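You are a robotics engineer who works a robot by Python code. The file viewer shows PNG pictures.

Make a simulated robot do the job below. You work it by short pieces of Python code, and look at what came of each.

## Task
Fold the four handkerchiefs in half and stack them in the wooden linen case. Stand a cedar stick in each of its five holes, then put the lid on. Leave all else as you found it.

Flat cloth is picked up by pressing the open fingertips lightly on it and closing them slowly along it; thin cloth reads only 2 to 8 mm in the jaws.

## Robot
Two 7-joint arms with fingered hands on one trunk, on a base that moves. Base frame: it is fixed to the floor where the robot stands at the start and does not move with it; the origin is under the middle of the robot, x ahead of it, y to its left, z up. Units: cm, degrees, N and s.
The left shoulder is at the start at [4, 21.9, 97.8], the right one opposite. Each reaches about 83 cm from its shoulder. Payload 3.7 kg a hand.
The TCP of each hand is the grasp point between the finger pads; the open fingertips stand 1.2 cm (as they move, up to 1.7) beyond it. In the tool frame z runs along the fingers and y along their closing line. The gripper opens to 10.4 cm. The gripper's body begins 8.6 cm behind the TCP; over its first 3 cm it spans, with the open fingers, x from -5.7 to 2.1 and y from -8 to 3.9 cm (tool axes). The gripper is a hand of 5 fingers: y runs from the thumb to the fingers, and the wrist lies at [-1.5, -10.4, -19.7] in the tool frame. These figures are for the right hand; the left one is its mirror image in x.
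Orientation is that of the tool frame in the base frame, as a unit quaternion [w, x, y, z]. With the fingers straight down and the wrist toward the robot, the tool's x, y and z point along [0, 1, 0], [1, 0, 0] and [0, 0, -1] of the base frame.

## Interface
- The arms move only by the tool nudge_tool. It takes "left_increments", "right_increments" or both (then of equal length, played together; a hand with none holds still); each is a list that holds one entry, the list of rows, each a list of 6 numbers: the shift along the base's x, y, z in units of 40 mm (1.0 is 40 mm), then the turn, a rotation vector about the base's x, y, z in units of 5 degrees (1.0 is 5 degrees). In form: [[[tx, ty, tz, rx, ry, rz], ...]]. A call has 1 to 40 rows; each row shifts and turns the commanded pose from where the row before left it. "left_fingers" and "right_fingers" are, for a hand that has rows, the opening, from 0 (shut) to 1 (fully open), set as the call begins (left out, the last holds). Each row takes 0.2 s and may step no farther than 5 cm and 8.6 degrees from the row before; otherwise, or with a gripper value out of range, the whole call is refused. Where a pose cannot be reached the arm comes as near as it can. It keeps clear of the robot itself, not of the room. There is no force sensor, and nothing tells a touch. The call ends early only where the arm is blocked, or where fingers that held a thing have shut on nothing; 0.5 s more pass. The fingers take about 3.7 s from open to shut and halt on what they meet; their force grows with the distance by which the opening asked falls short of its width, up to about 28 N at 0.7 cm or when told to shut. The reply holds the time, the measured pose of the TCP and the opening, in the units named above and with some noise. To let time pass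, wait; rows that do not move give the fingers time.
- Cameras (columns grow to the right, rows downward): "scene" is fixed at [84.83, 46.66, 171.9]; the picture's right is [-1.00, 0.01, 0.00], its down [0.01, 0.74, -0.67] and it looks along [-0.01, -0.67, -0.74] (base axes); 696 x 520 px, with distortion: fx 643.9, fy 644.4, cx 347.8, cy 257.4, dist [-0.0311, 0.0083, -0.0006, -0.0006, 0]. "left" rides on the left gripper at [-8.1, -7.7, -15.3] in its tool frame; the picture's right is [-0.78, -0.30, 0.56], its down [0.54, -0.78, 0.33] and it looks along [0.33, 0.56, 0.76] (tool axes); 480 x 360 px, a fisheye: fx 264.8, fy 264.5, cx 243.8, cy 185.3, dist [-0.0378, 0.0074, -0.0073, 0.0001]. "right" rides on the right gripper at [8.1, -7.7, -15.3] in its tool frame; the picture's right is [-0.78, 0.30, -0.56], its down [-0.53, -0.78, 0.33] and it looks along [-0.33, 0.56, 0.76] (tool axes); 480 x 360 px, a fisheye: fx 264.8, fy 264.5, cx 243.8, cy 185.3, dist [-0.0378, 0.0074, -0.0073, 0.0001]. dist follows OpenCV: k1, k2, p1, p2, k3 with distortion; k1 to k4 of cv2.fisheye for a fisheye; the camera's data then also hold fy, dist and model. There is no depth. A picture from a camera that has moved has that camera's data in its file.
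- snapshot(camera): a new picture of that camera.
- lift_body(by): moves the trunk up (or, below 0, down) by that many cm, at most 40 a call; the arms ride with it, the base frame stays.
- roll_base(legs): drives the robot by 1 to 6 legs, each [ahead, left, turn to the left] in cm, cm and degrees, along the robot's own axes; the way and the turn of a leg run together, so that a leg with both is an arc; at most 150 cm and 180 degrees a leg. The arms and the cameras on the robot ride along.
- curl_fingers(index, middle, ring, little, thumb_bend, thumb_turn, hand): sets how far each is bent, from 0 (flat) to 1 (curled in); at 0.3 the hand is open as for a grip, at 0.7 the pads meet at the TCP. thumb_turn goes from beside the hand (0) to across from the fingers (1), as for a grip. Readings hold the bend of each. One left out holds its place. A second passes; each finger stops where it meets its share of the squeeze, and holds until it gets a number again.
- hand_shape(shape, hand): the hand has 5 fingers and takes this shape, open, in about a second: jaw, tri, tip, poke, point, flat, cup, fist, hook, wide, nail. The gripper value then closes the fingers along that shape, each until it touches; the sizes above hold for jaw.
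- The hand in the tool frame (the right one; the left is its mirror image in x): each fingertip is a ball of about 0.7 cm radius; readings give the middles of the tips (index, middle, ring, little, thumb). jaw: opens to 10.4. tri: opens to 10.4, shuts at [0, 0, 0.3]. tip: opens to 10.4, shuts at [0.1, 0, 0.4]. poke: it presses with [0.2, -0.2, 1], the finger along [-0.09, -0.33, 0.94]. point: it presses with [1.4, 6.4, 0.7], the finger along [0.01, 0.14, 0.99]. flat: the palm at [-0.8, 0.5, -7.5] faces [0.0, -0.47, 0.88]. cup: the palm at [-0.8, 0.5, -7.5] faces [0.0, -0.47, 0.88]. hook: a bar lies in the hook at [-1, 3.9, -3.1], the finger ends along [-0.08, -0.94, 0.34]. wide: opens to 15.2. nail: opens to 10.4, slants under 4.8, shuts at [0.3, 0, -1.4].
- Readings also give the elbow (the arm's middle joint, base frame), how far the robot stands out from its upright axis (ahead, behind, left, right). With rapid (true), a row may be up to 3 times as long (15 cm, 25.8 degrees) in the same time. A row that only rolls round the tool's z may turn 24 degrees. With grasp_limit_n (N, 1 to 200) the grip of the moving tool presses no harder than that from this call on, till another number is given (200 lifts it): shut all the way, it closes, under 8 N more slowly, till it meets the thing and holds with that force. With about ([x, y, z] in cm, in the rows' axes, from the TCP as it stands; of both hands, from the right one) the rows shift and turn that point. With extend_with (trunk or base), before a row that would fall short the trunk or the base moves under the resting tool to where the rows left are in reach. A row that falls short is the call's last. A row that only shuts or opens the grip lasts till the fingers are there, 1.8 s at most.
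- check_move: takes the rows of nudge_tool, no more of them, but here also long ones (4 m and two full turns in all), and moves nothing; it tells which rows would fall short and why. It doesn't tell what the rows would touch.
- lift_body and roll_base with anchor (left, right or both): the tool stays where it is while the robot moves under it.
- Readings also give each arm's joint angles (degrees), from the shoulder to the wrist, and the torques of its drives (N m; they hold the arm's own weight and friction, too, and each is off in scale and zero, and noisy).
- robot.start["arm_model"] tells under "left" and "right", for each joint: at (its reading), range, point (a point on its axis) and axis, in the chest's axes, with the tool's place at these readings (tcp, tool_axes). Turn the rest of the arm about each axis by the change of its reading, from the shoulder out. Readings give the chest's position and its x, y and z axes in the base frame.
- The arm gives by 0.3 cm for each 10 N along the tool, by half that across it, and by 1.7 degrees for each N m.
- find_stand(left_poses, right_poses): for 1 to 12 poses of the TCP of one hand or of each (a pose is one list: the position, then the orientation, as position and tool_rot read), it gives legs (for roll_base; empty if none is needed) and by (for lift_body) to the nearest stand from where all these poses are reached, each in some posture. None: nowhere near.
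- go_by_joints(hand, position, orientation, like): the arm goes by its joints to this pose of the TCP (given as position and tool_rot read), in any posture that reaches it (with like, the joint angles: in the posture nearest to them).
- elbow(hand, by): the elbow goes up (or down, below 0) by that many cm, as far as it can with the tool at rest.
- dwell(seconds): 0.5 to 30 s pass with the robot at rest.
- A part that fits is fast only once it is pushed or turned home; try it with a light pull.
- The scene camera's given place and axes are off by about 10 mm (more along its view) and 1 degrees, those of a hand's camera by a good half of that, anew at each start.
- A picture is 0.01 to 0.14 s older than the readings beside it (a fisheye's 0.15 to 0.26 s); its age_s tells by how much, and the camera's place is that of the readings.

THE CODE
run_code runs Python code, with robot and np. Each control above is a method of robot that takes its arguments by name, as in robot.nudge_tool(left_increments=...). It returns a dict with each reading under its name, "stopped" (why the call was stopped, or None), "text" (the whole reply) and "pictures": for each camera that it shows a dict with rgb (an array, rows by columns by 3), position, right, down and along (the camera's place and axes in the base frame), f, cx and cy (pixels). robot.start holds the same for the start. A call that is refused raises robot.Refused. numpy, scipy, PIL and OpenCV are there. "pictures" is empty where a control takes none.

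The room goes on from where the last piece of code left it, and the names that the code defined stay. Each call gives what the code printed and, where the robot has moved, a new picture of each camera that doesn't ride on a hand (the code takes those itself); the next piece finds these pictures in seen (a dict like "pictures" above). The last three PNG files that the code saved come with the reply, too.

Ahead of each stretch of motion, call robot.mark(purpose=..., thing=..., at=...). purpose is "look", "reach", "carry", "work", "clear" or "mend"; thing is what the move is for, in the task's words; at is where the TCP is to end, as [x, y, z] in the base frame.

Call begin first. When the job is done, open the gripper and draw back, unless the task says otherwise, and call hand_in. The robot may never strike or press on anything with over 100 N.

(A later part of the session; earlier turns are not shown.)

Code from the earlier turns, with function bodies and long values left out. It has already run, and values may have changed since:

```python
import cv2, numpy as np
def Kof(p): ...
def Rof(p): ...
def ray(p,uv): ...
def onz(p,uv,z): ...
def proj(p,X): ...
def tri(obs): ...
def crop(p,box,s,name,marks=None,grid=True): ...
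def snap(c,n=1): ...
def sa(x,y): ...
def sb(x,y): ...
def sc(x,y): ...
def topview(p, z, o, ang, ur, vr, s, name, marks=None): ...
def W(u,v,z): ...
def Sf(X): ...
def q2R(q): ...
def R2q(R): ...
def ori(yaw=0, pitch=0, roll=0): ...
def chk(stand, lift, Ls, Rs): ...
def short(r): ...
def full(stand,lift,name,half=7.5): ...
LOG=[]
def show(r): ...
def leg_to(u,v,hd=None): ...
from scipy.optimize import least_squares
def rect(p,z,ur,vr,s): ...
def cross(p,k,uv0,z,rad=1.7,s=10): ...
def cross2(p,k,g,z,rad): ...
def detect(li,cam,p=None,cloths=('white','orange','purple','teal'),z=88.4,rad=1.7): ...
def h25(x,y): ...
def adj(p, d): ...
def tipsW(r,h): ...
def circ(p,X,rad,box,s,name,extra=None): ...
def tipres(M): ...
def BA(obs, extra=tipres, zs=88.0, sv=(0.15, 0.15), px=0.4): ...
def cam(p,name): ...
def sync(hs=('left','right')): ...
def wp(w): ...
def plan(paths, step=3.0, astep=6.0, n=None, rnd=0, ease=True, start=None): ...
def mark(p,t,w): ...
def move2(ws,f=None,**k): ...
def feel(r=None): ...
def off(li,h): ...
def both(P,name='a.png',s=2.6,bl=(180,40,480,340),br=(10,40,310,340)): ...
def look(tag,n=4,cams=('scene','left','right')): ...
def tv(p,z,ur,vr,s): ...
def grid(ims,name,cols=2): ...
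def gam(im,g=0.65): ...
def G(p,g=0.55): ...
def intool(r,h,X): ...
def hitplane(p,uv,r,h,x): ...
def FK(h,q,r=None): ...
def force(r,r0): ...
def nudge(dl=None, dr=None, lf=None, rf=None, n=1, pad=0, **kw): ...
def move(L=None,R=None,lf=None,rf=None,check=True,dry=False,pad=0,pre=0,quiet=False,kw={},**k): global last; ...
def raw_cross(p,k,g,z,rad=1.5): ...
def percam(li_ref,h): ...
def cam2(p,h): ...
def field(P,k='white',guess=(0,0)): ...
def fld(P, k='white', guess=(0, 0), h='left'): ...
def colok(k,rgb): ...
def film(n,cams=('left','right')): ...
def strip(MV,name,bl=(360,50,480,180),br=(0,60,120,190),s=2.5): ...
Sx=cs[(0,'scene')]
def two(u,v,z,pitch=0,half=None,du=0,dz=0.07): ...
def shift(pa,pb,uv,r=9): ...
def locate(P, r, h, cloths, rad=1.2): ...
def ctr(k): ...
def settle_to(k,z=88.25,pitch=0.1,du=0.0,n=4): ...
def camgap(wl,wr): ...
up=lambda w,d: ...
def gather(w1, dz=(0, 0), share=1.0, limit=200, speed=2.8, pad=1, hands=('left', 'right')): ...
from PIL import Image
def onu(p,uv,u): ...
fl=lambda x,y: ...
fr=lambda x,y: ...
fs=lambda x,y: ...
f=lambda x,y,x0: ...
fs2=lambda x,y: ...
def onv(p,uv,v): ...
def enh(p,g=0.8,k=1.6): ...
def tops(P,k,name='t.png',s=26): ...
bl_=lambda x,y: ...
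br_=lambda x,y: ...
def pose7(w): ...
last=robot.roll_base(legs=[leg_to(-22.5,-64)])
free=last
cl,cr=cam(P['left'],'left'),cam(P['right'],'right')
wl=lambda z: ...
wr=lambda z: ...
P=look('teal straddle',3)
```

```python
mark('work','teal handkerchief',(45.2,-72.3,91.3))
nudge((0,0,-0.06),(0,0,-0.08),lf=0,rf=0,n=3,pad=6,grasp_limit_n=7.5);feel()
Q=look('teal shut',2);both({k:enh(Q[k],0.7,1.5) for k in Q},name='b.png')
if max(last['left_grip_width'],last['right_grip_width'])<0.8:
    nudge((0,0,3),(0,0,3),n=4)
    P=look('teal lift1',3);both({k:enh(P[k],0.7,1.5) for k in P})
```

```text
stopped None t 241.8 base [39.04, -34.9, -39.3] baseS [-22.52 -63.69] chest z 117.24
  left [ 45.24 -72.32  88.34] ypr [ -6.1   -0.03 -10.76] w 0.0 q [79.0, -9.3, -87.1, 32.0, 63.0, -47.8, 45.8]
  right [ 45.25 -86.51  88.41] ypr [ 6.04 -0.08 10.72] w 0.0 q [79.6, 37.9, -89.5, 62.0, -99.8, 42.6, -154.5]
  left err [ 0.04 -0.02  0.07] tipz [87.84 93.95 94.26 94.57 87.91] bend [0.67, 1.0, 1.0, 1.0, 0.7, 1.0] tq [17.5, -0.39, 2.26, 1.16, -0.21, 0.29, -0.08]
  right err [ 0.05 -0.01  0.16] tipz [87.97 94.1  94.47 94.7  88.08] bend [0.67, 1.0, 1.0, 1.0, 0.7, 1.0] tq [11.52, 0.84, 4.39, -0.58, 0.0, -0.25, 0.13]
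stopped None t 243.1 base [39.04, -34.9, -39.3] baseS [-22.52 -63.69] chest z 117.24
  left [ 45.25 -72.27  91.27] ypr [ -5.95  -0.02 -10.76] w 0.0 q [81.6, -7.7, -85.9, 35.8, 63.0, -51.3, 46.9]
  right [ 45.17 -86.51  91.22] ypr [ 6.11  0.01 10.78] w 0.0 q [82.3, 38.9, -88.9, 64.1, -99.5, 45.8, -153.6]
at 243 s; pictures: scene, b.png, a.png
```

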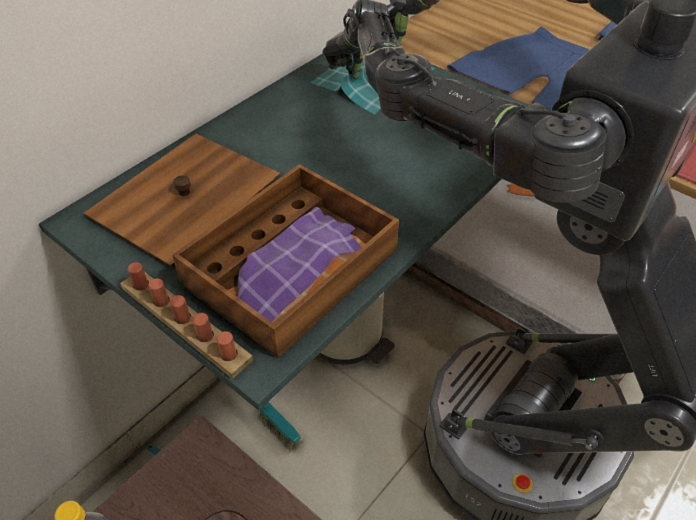

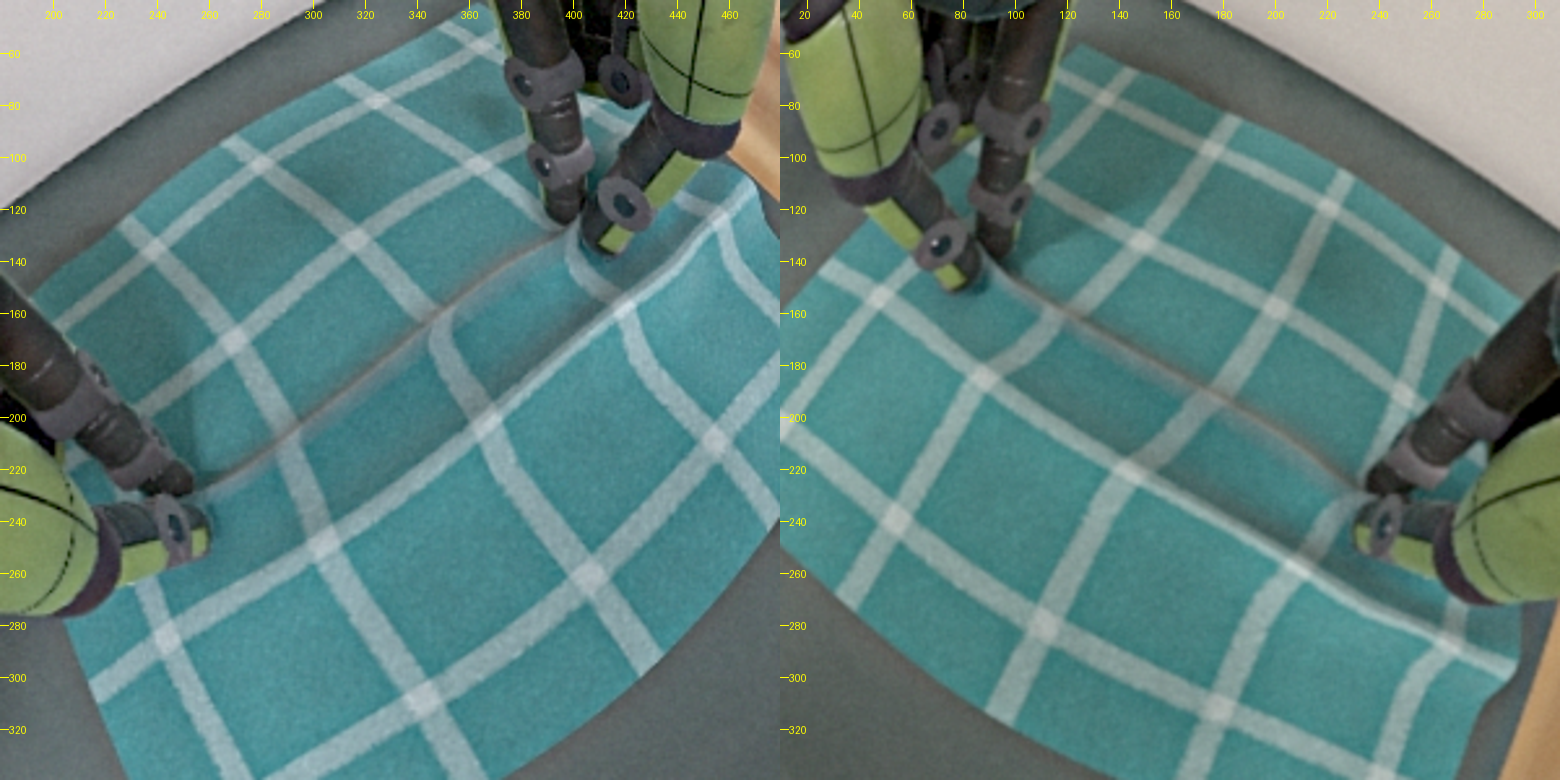

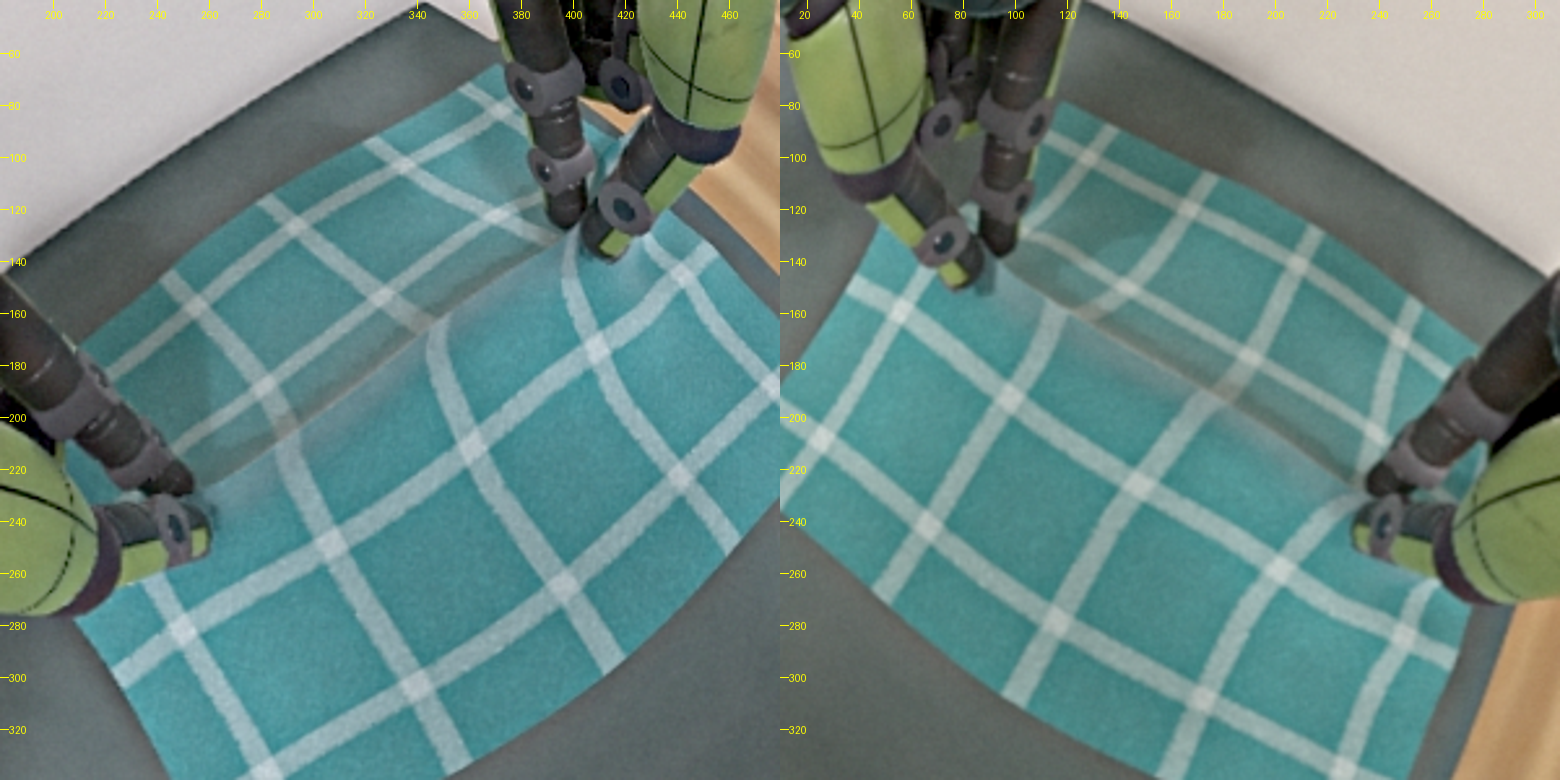

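```python
def two(u,v,z,pitch=0,half=None,du=0,dz=0.0):
    h=7.1 if half is None else half
    return (u+du,v+h,z,-6,pitch,-11),(u-du,v-h,z+dz,6,pitch,11)
PP=[x for x in LOG if x[0]=='purple laid'][-1][2];cl,cr=cam(PP['left'],'left'),cam(PP['right'],'right')
gl=lambda x,y:(160+x/2.6-.5,60+y/2.6-.5); gr=lambda x,y:((x-832)/2.6-.5,60+y/2.6-.5)
for a,b in (((277,535),(1022,268)),((370,483),(1085,325)),((470,420),(1178,392)),((560,347),(1273,450)),((652,293),(1363,520)),((337,625),(968,358)),((432,585),(1028,418)),((530,520),(1112,483)),((628,440),(1212,547)),((705,385),(1297,607)),((378,282),(1270,263))):
    X,e=tri([(cl,gl(*a)),(cr,gr(*b))]);print(Sf(X),e)
mark('carry','teal handkerchief',(24,-58,108))
move2([(44.5,-79.4,98,2),(42,-79,102.5,4),(34,-73,107,6),(24,-62,109,9)],step=2.0,rnd=3)
P=look('teal up',3);both({k:enh(P[k],0.7,1.3) for k in P},bl=(120,20,480,360),br=(0,20,360,360),s=2.4)
```

```text
[ 17.38 -11.89  89.37] [0.19, 0.19]
[ 16.85 -16.83  91.2 ] [0.21, 0.21]
[ 17.06 -21.66  89.45] [0.13, 0.13]
[ 17.2  -26.57  90.11] [0.15, 0.15]
[ 16.6 -31.5  90.1] [0.1, 0.1]
[ 12.48 -12.08  88.75] [0.22, 0.22]
[ 12.03 -16.69  89.89] [0.09, 0.09]
[ 12.03 -21.48  90.18] [0.14, 0.14]
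[ 12.22 -26.44  91.3 ] [0.19, 0.19]
[ 11.89 -30.72  90.82] [0.21, 0.21]
[ 24.43 -21.78  89.97] [0.19, 0.19]
stopped None t 248.2 base [39.04, -34.9, -39.3] baseS [-22.52 -63.69] chest z 117.25
  left [ 24.03 -54.91 108.99] ypr [ -5.95   9.17 -11.09] w 0.0 q [98.1, 39.3, -76.3, 109.4, 81.0, -84.9, 68.3]
  right [ 24.   -69.06 108.93] ypr [ 6.02  9.14 11.07] w 0.0 q [105.6, 36.5, -85.6, 109.3, -96.8, 79.8, -105.7]
at 249 s; pictures: scene, a.png
```

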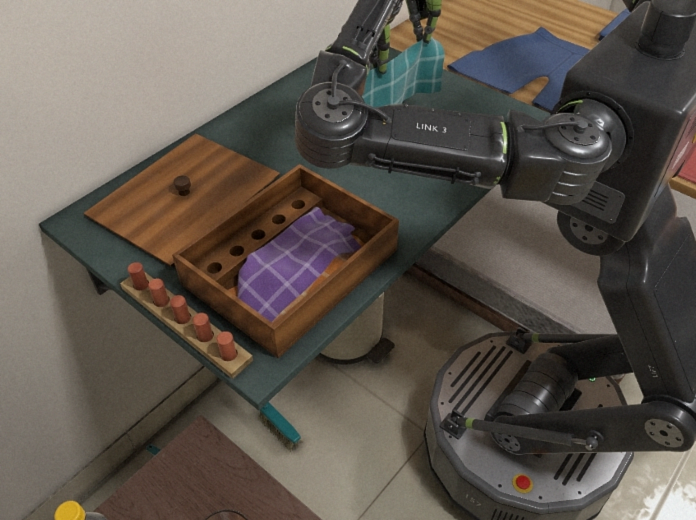

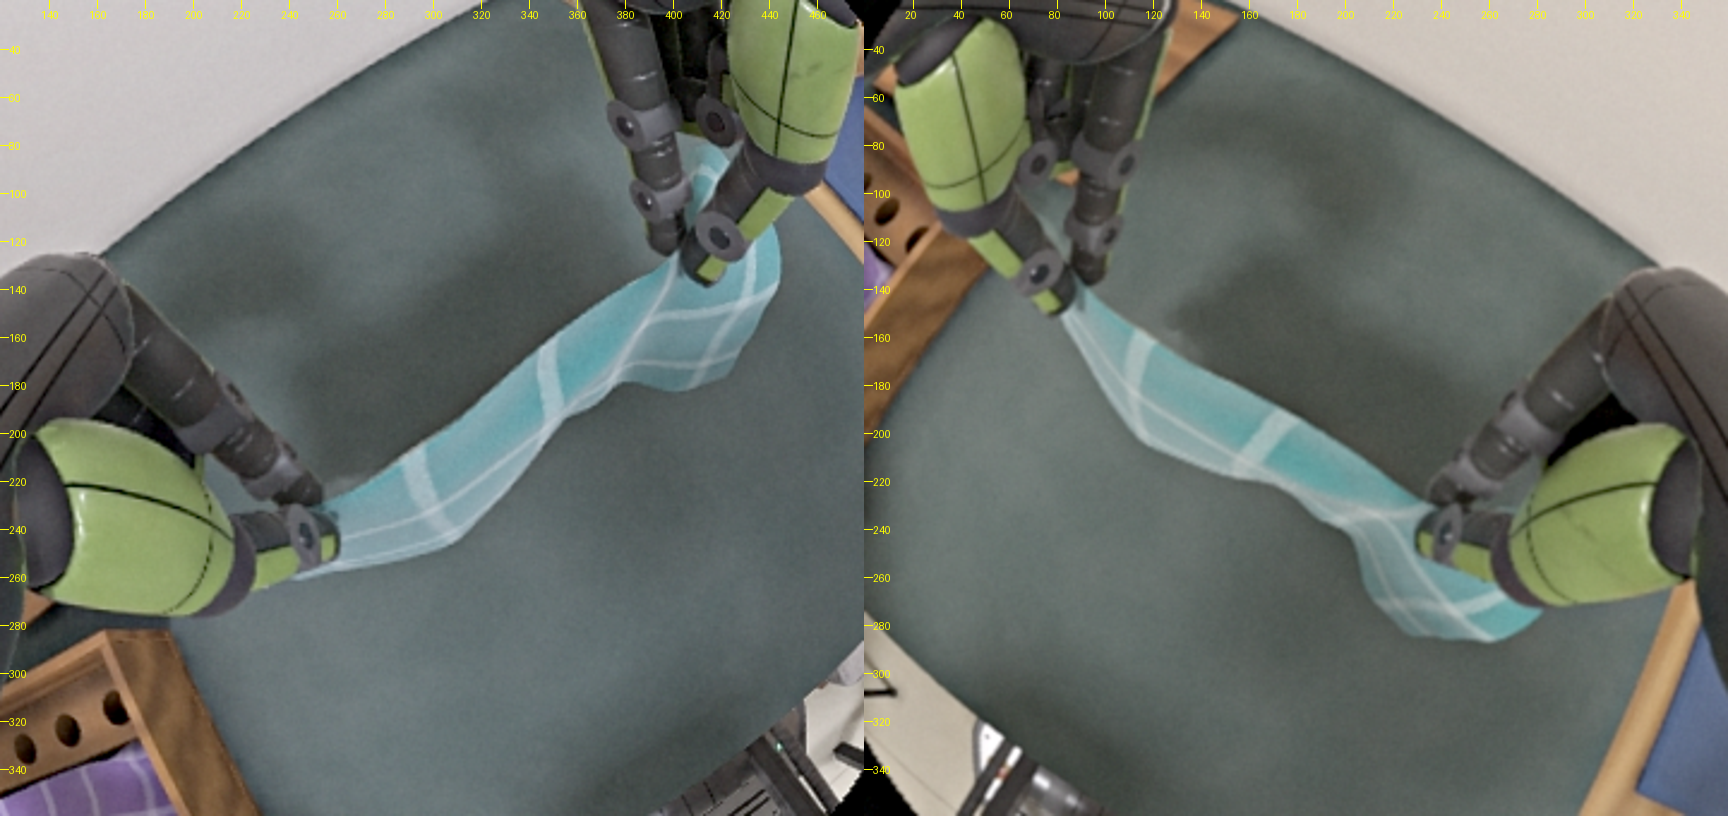

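```python
mark('carry','teal handkerchief',(10.5,-13.9,105))
last=robot.roll_base(legs=[leg_to(-26.5,-50.3)]);sync();show(last)
move2([(12,-25,109,12),(10.6,-21,108.3,12),(10.2,-21,105,13)],step=2.6,rnd=3)
P=look('teal over',3);both({k:enh(P[k],0.7,1.3) for k in P},bl=(120,20,480,360),br=(0,20,360,360),s=2.4)
crop(G(P['scene'],0.7),(200,140,420,340),5,'s.png')
```

```text
stopped None t 250.8 base [44.82, -22.21, -39.1] baseS [-26.34 -50.28] chest z 117.25
  left [ 19.94 -41.24 109.  ] ypr [ -5.7    9.23 -11.18] w 0.0 q [98.1, 39.3, -76.3, 109.5, 81.0, -84.9, 68.3]
  right [ 19.92 -55.42 108.99] ypr [ 6.11  9.03 11.02] w 0.0 q [105.6, 36.5, -85.6, 109.3, -96.8, 79.8, -105.7]
stopped None t 255.1 base [44.81, -22.21, -39.1] baseS [-26.35 -50.29] chest z 117.21
  left [ 10.26 -14.02 104.99] ypr [ -6.15  12.69 -10.98] w 0.0 q [89.1, 88.8, -71.2, 117.4, 97.1, -79.6, 27.3]
  right [ 10.22 -28.16 104.89] ypr [ 6.   12.98 10.77] w 0.0 q [105.8, -11.4, -88.3, 86.1, -99.4, 82.0, -80.7]
at 255 s; pictures: scene, a.png, s.png
```

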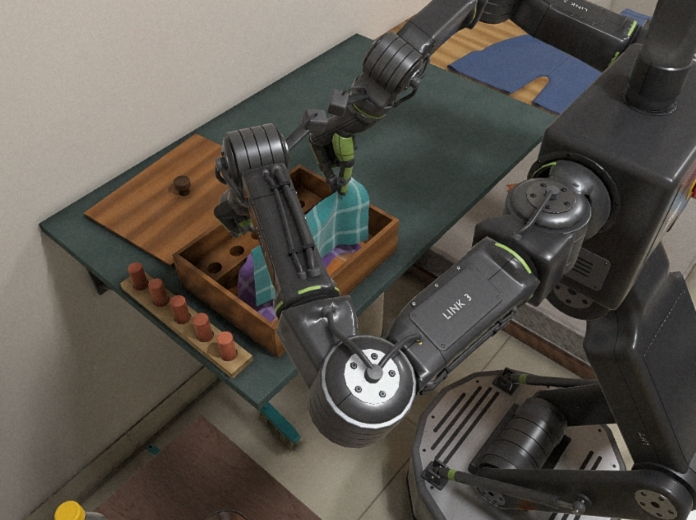

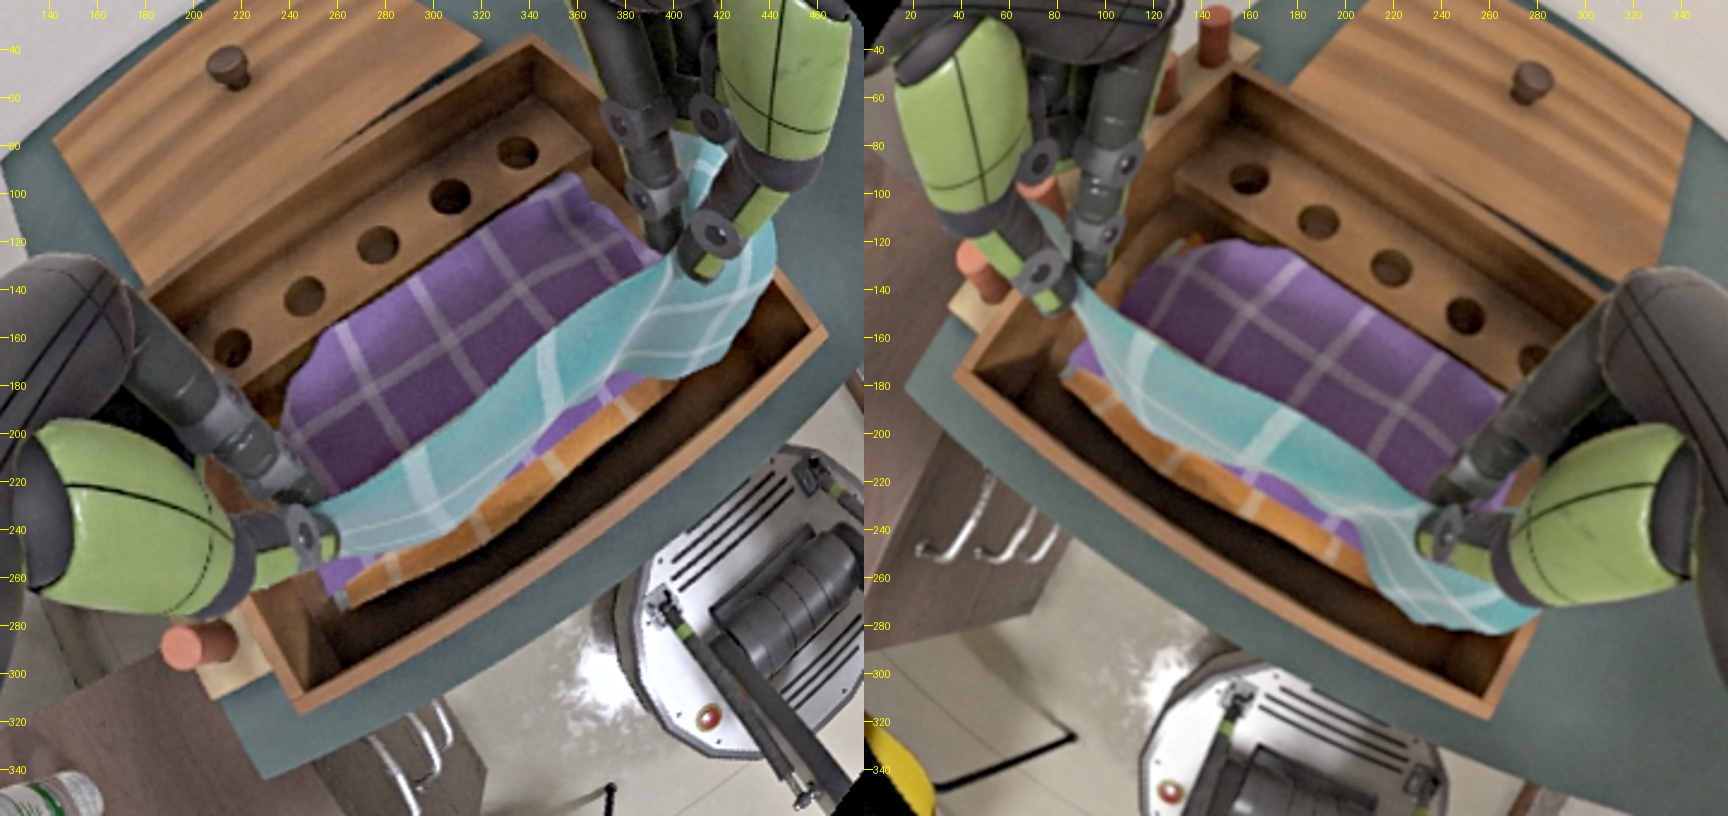

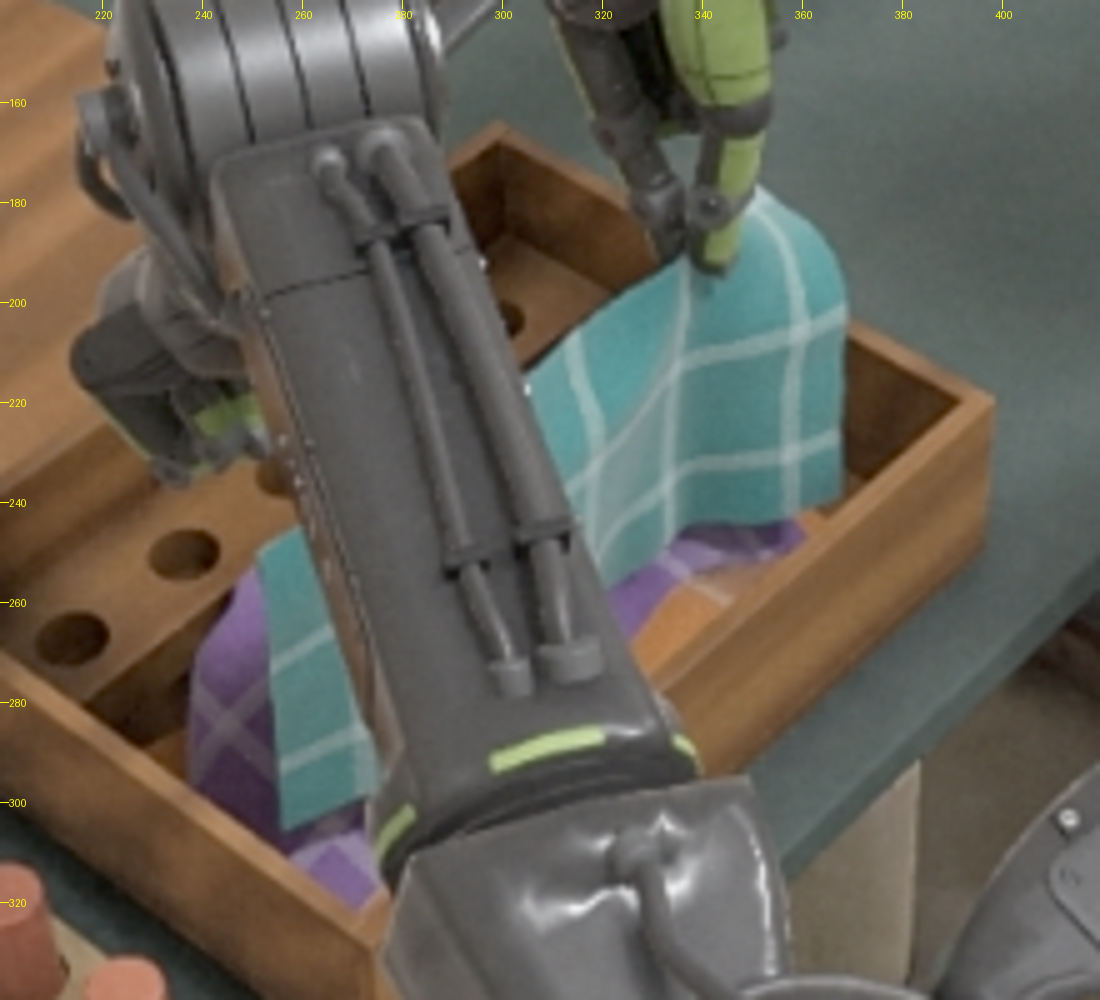

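```python
mark('work','teal handkerchief',(19.6,-13.9,93.2))
move2([(6.9,-21,104.2,15),(7.4,-21,102.6,16),(10.8,-21,100.4,17),(14,-21,98.2,18),(17.2,-21,95.6,19),(19.6,-21,93.3,18)],step=1.25,rnd=1)
P=look('teal lay1',3);both({k:enh(P[k],0.7,1.3) for k in P},bl=(140,40,480,360),br=(0,40,340,360),s=2.5)
crop(G(P['scene'],0.7),(180,140,420,340),5,'s.png')
```

```text
stopped None t 260.0 base [44.81, -22.21, -39.1] baseS [-26.35 -50.29] chest z 117.32
  left [ 19.69 -13.99  93.26] ypr [ -5.88  17.66 -10.89] w 0.0 q [79.7, 71.8, -81.8, 96.8, 88.9, -67.4, 22.4]
  right [ 19.62 -28.27  93.24] ypr [ 5.84 17.88 11.02] w 0.0 q [89.5, -13.5, -94.7, 64.1, -105.2, 71.7, -98.7]
at 260 s; pictures: scene, a.png, s.png
```

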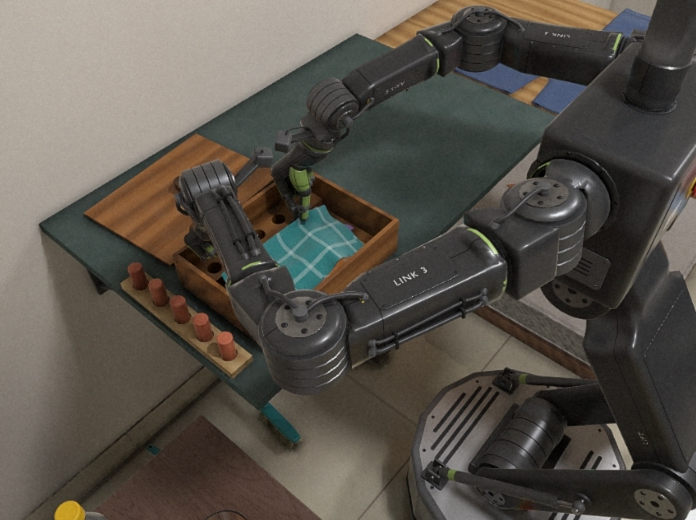

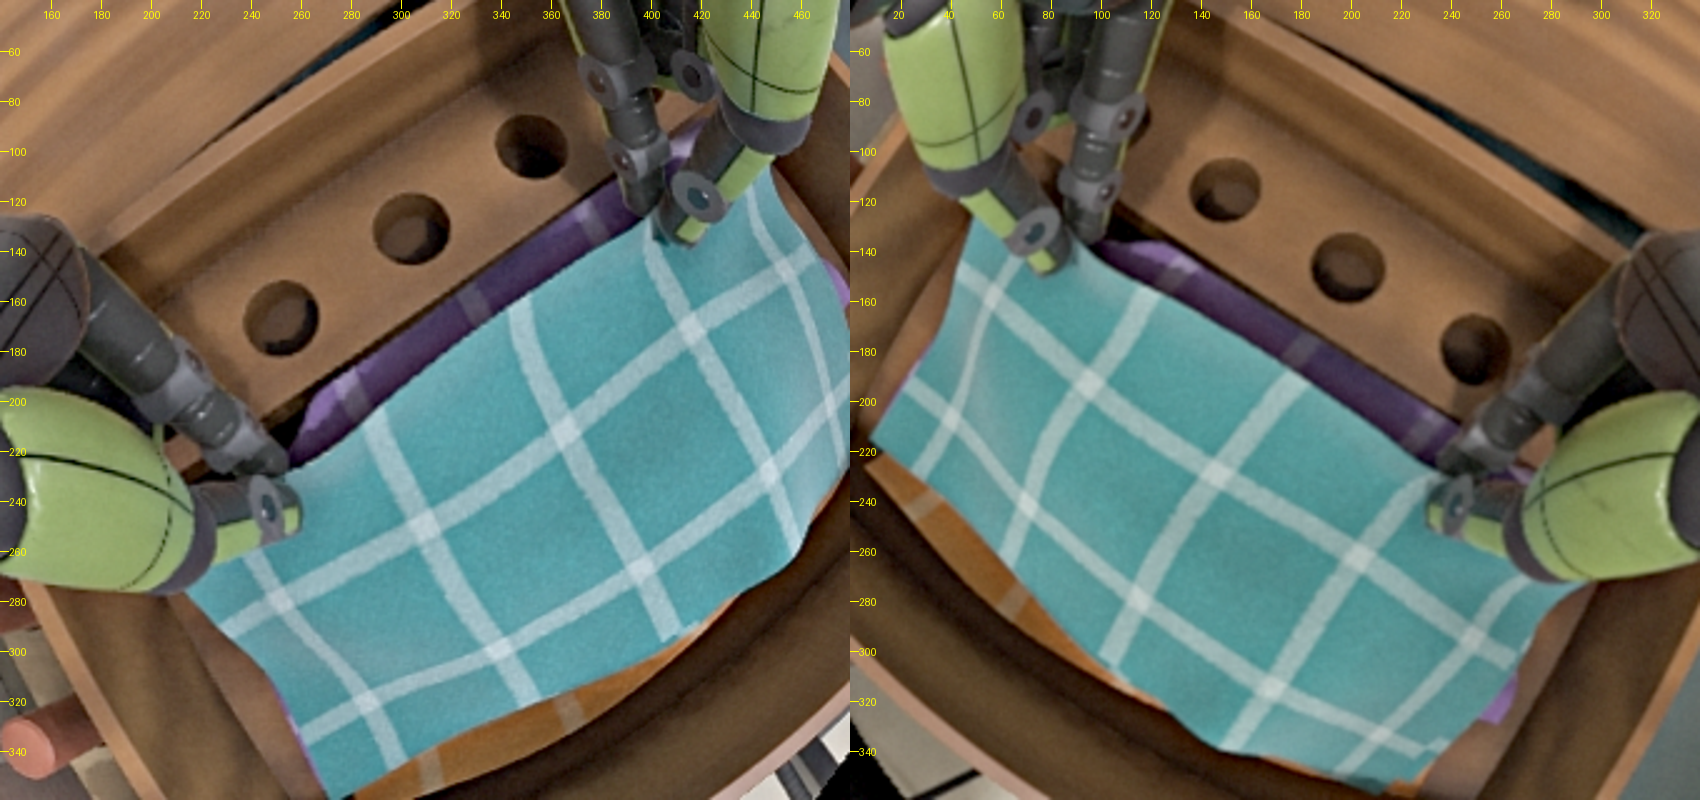

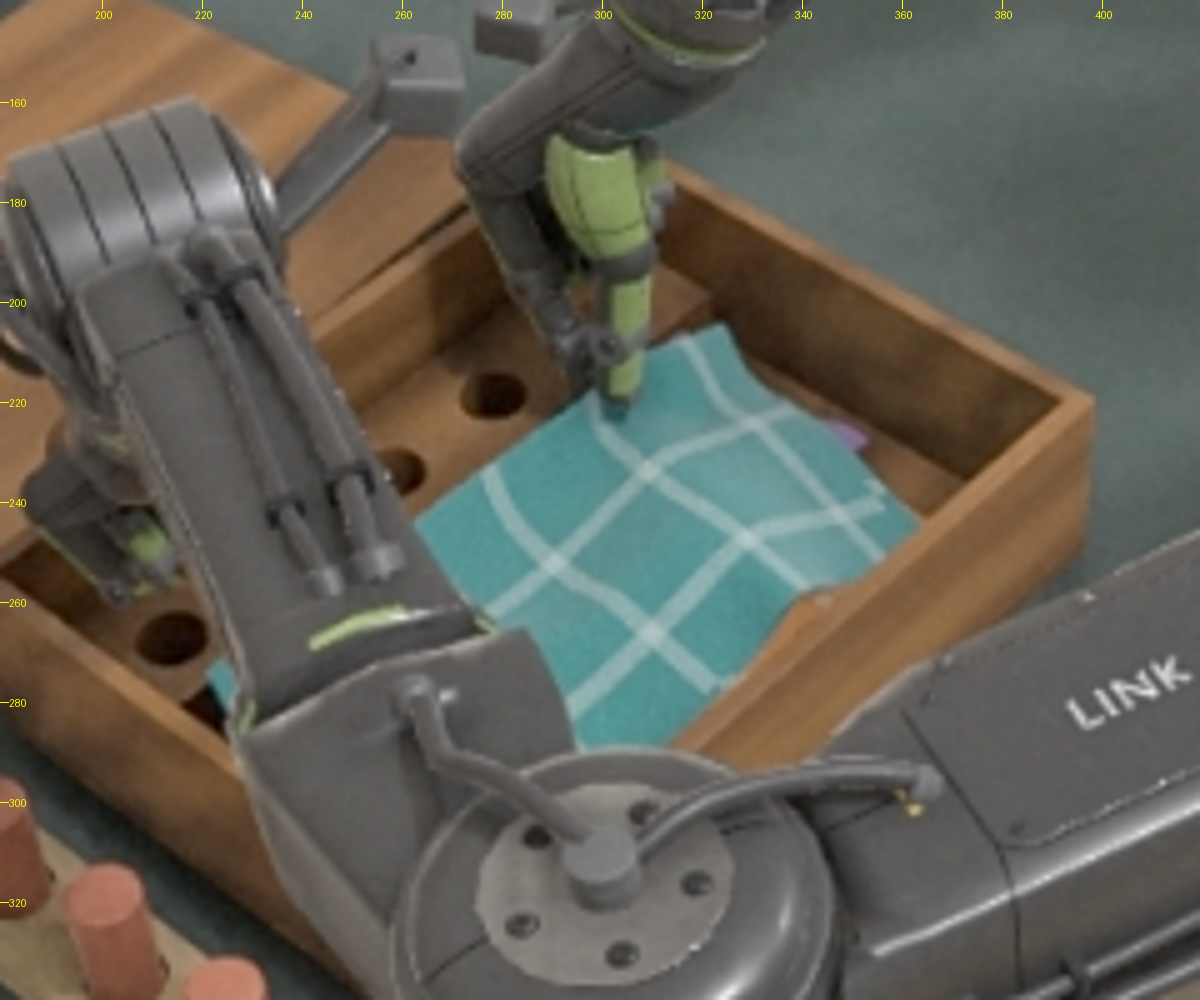

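```python
mark('clear','teal handkerchief',(19,-13.7,102.5))
move2([(19.9,-21,92.9,18)],n=1,ease=False)
move2([(19.9,-21,93.3,18)],f=0.19,n=3,pad=1,ease=False,kw=dict(grasp_limit_n=200))
move2([(19.7,-21,96,16),(18.5,-21,102.5,6,7.6)],step=2.2,rnd=1)
P=look('teal laid',8)
cl,cr=cam(P['left'],'left'),cam(P['right'],'right')
Image.fromarray(np.hstack([np.array(tv(enh(c_,0.75,1.3),90.8,(2,30),(-40,-4),22)) for c_ in(cl,cr)])).save('t.png')
Image.fromarray(np.hstack([np.array(Image.fromarray(gam(P[k]['rgb'],0.75)).resize((960,720),Image.BICUBIC)) for k in('left','right')])).save('h.png')
```

```text
stopped None t 260.7 base [44.81, -22.21, -39.1] baseS [-26.35 -50.29] chest z 117.31
  left [ 19.98 -14.04  92.81] ypr [ -5.88  17.66 -10.89] w 0.0 q [79.3, 71.2, -81.9, 96.1, 88.7, -66.9, 22.3]
  right [ 19.94 -28.19  92.77] ypr [ 5.85 18.04 10.97] w 0.0 q [89.0, -13.8, -94.9, 63.0, -105.3, 71.2, -99.4]
stopped None t 262.0 base [44.81, -22.21, -39.1] baseS [-26.35 -50.29] chest z 117.32
  left [ 20.01 -14.02  93.32] ypr [ -5.88  17.66 -10.89] w 2.32 q [79.7, 71.3, -81.5, 96.1, 89.0, -67.6, 22.3]
  right [ 19.97 -28.26  93.25] ypr [ 5.79 17.87 11.  ] w 1.9 q [89.4, -13.7, -94.6, 63.2, -105.0, 71.5, -99.5]
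stopped None t 263.7 base [44.81, -22.21, -39.1] baseS [-26.35 -50.29] chest z 117.31
  left [ 18.6  -13.51 102.49] ypr [ -5.83   5.72 -10.83] w 2.32 q [84.7, 80.7, -73.9, 106.9, 90.3, -67.8, 23.7]
  right [ 18.52 -28.74 102.45] ypr [ 6.24  6.07 11.14] w 1.9 q [100.9, -9.7, -92.0, 78.8, -109.3, 76.0, -88.5]
at 264 s; pictures: scene, t.png, h.png
```

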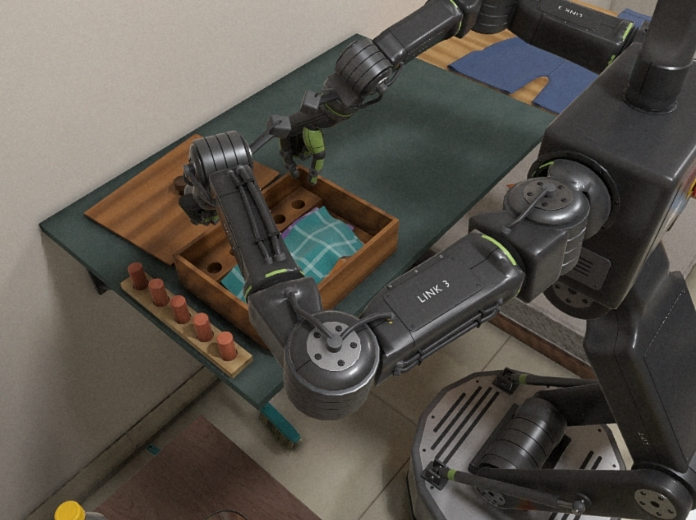

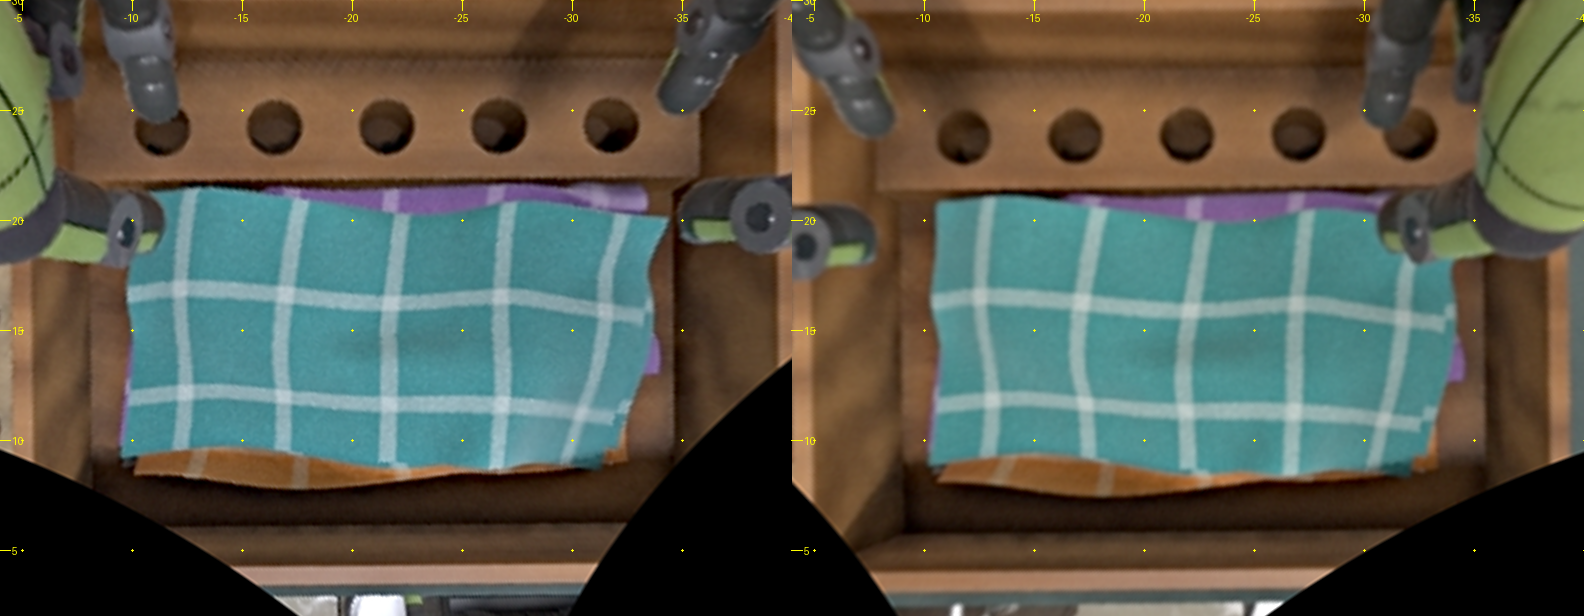

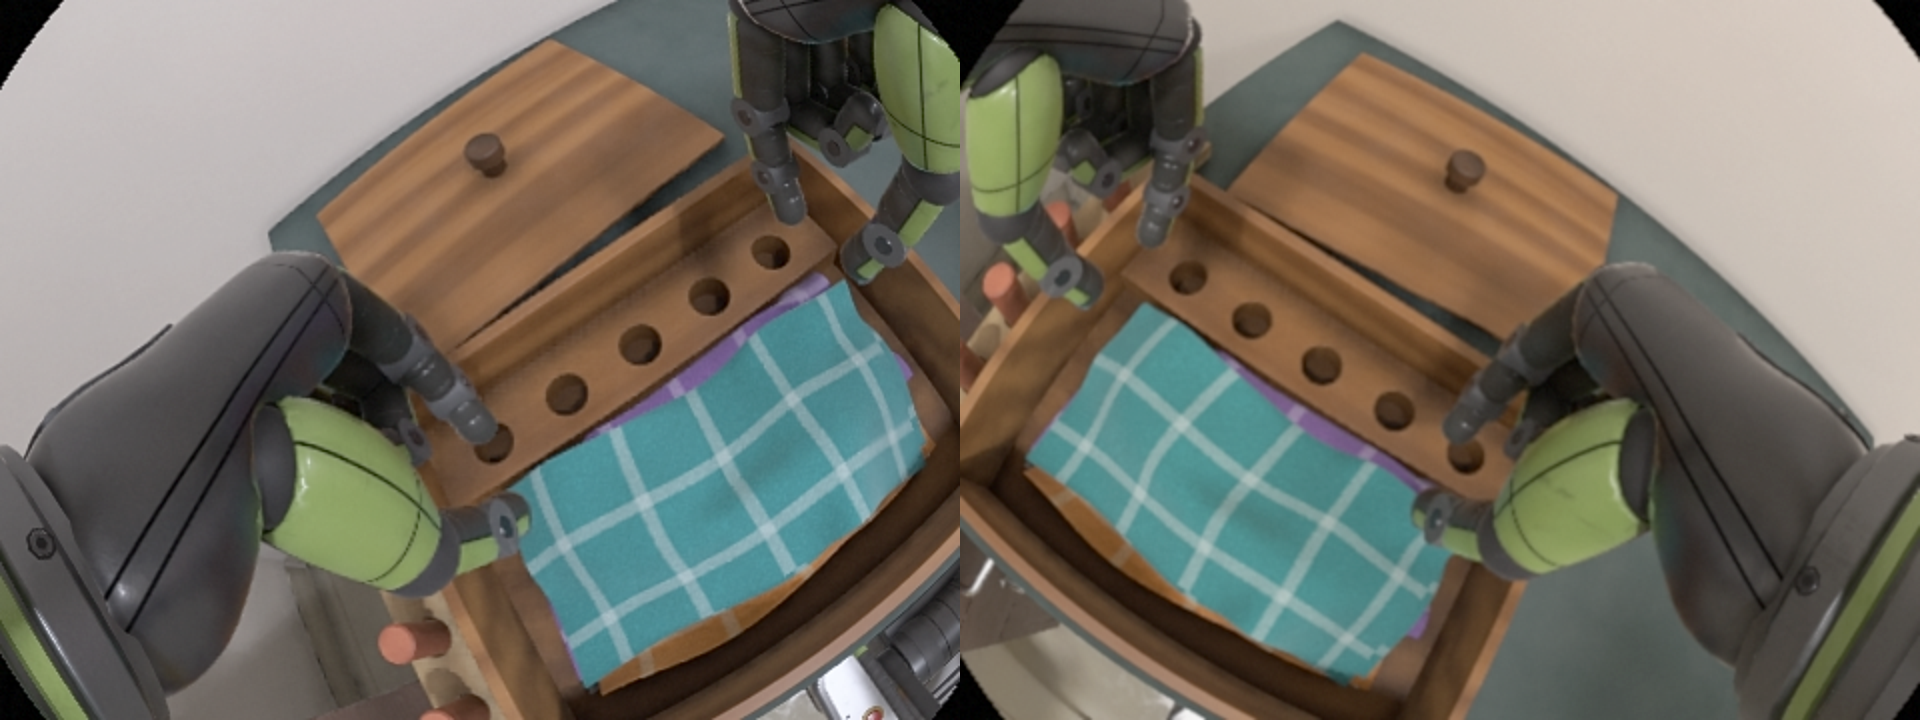

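```python
from scipy.ndimage import map_coordinates, gaussian_filter
def ring(u,v,z,r,th): return np.array([W(u+r*np.cos(t),v+r*np.sin(t),z) for t in th])
def edges(p,u,v,z,r,sign,th,span=0.35,chan=None):
    # edge points along radial lines; sign +1: brighter outside, -1: brighter inside, 0: any colour step
    a=p['rgb'].astype(float);a=np.sqrt(a);rr=r+np.linspace(-span,span,29);out=[]
    X=np.array([ring(u,v,z,q,th) for q in rr]);uv=proj(p,X.reshape(-1,3)).reshape(len(rr),len(th),2)
    I=np.stack([map_coordinates(a[...,k],[uv[...,1],uv[...,0]],order=3) for k in range(3)],-1)
    g=np.gradient(gaussian_filter(I,(1.2,0.6,0),mode='nearest'),axis=0)
    g=np.linalg.norm(g,axis=-1) if sign==0 else sign*g.sum(-1)
    for j in range(len(th)):
        i=int(np.argmax(g[:,j]))
        if 1<i<len(rr)-2:
            d=0.5*(g[i-1,j]-g[i+1,j])/(g[i-1,j]-2*g[i,j]+g[i+1,j]);out.append((uv[i,j]+d*(uv[i+1,j]-uv[i-1,j])/2,g[i,j]))
    return np.array([o[0] for o in out]),np.array([o[1] for o in out])
def fitc(p,u,v,z,r,sign=1,th=np.linspace(0,2*np.pi,48,endpoint=False),fixr=False,span=0.45):
    x=np.array([u,v,r])
    for it in range(3):
        e,g=edges(p,x[0],x[1],z,x[2],sign,th,span if it==0 else 0.3);Q=np.array([Sf(q)[:2] for q in onz(p,e,z)]);w=np.clip(g/np.median(g),0,1)
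        s=least_squares(lambda y:np.r_[w*(np.linalg.norm(Q-y[:2],axis=1)-y[2]),(y[2]-r)*(30 if fixr else 0.01)],x,loss='soft_l1',f_scale=0.03);x=s.x
    return x,np.median(abs(s.fun)),len(e)
HV=[-11.4,-16.63,-21.86,-27.05,-32.23]
cen={}
for tag in ('teal laid','purple laid','orange laid','teal lay1','purple lay2'):
    PP=[x for x in LOG if x[0]==tag][-1][2]
    for h in('left','right'):
        p=cam(PP[h],h);s=''
        for i in (1,2,3):
            x,e,n=fitc(p,24.4,HV[i],90.1,1.24);s+=' %s e%.3f'%(x.round(2),e);cen[tag,h,i]=(p,proj(p,W(x[0],x[1],90.1))[0])
        print(tag,h,s)
```

```text
teal laid left  [ 24.53 -16.42   1.27] e0.009 [ 24.57 -21.65   1.27] e0.009 [ 24.6  -26.87   1.28] e0.013
teal laid right  [ 24.11 -16.68   1.23] e0.013 [ 24.17 -21.88   1.23] e0.011 [ 24.21 -27.07   1.23] e0.007
purple laid left  [ 24.5  -16.53   1.27] e0.013 [ 24.53 -21.75   1.26] e0.008 [ 24.58 -26.97   1.27] e0.010
purple laid right  [ 24.09 -16.7    1.23] e0.009 [ 24.13 -21.86   1.23] e0.009 [ 24.17 -27.04   1.23] e0.007
orange laid left  [ 24.52 -16.56   1.27] e0.007 [ 24.58 -21.79   1.25] e0.011 [ 24.62 -26.99   1.26] e0.015
orange laid right  [ 24.12 -16.62   1.25] e0.010 [ 24.17 -21.8    1.24] e0.009 [ 24.2  -26.96   1.23] e0.008
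teal lay1 left  [ 24.37 -16.52   1.27] e0.012 [ 24.39 -21.7    1.27] e0.007 [ 24.43 -26.89   1.27] e0.009
teal lay1 right  [ 24.14 -16.77   1.25] e0.011 [ 24.18 -21.95   1.25] e0.007 [ 24.22 -27.13   1.24] e0.016
purple lay2 left  [ 24.36 -16.55   1.28] e0.008 [ 24.4  -21.75   1.27] e0.007 [ 24.42 -26.93   1.27] e0.009
purple lay2 right  [ 24.21 -16.69   1.26] e0.011 [ 24.25 -21.88   1.25] e0.006 [ 24.27 -27.07   1.25] e0.009
at 264 s; pictures: none, as the robot has not moved
```

```python
SU=[10.35,15.85,21.24,26.7,32.1]
Sn=dict(Sx);Sn['rgb']=P['scene']['rgb']
for nm,p,idx in (('scene',Sn,range(5)),('left',cam(P['left'],'left'),(0,1)),('right',cam(P['right'],'right'),(2,))):
    for i in idx:
        x,e,n=fitc(p,SU[i],-1.75,92.76,1.05,sign=0);print(nm,i,x.round(2),round(e,3),n)
for tag in ('orange far','orange L','orange L3','orange laid','purple laid','teal over'):
    PP=[x for x in LOG if x[0]==tag][-1][2]
    for h in('left','right'):
        p=cam(PP[h],h)
        for i in range(5):
            uv=proj(p,W(SU[i],-1.75,92.76))[0]
            if 8<uv[0]<472 and 8<uv[1]<352:
                col=p['rgb'][int(uv[1]),int(uv[0])].astype(float)
                if col[0]>1.35*col[1] and col[0]>110 and col[2]>0.7*col[1]:
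                    x,e,n=fitc(p,SU[i],-1.75,92.76,1.05,sign=0);print(tag,h,i,x.round(2),round(e,3),n)
crop(enh(Sn,0.75,1.2),(110,250,270,390),8,'s.png')
PP=[x for x in LOG if x[0]=='orange far'][-1][2]
crop(enh(PP['left'],0.75,1.2),(170,270,290,360),9,'l.png')
```

```text
scene 0 [10.27 -1.74  1.21] 0.019 48
scene 1 [15.78 -1.71  1.2 ] 0.017 48
scene 2 [21.36 -1.59  1.26] 0.021 48
scene 3 [26.8  -1.58  1.22] 0.02 48
scene 4 [32.37 -1.61  1.18] 0.025 48
left 0 [-11.19   5.88  23.52] 0.041 6
left 1 [15.89 -1.45  1.2 ] 0.023 48
right 2 [21.42 -2.    0.82] 0.1 48
orange far left 1 [15.82 -1.64  1.2 ] 0.017 48
orange far left 2 [21.31 -1.59  1.17] 0.023 48
orange far right 2 [21.03 -1.87  1.22] 0.01 48
orange L left 1 [15.88 -1.6   1.21] 0.014 48
orange L right 1 [15.49 -1.79  1.26] 0.027 48
orange L3 left 0 [10.35 -1.64  1.22] 0.011 48
orange L3 left 1 [15.86 -1.59  1.2 ] 0.022 48
orange laid left 0 [10.42 -1.65  1.21] 0.012 48
orange laid right 0 [ 9.91 -1.84  1.09] 0.075 48
orange laid right 1 [15.6  -1.72  1.26] 0.026 48
orange laid right 4 [31.95 -1.7   1.19] 0.024 48
purple laid left 1 [15.9  -1.53  1.2 ] 0.014 48
purple laid right 1 [15.47 -1.9   1.16] 0.044 48
purple laid right 2 [21.22 -2.09  0.98] 0.055 48
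teal over left 0 [10.35 -1.75  1.2 ] 0.017 48
teal over right 4 [31.77 -1.88  1.13] 0.024 48
at 264 s; pictures: s.png, l.png
```

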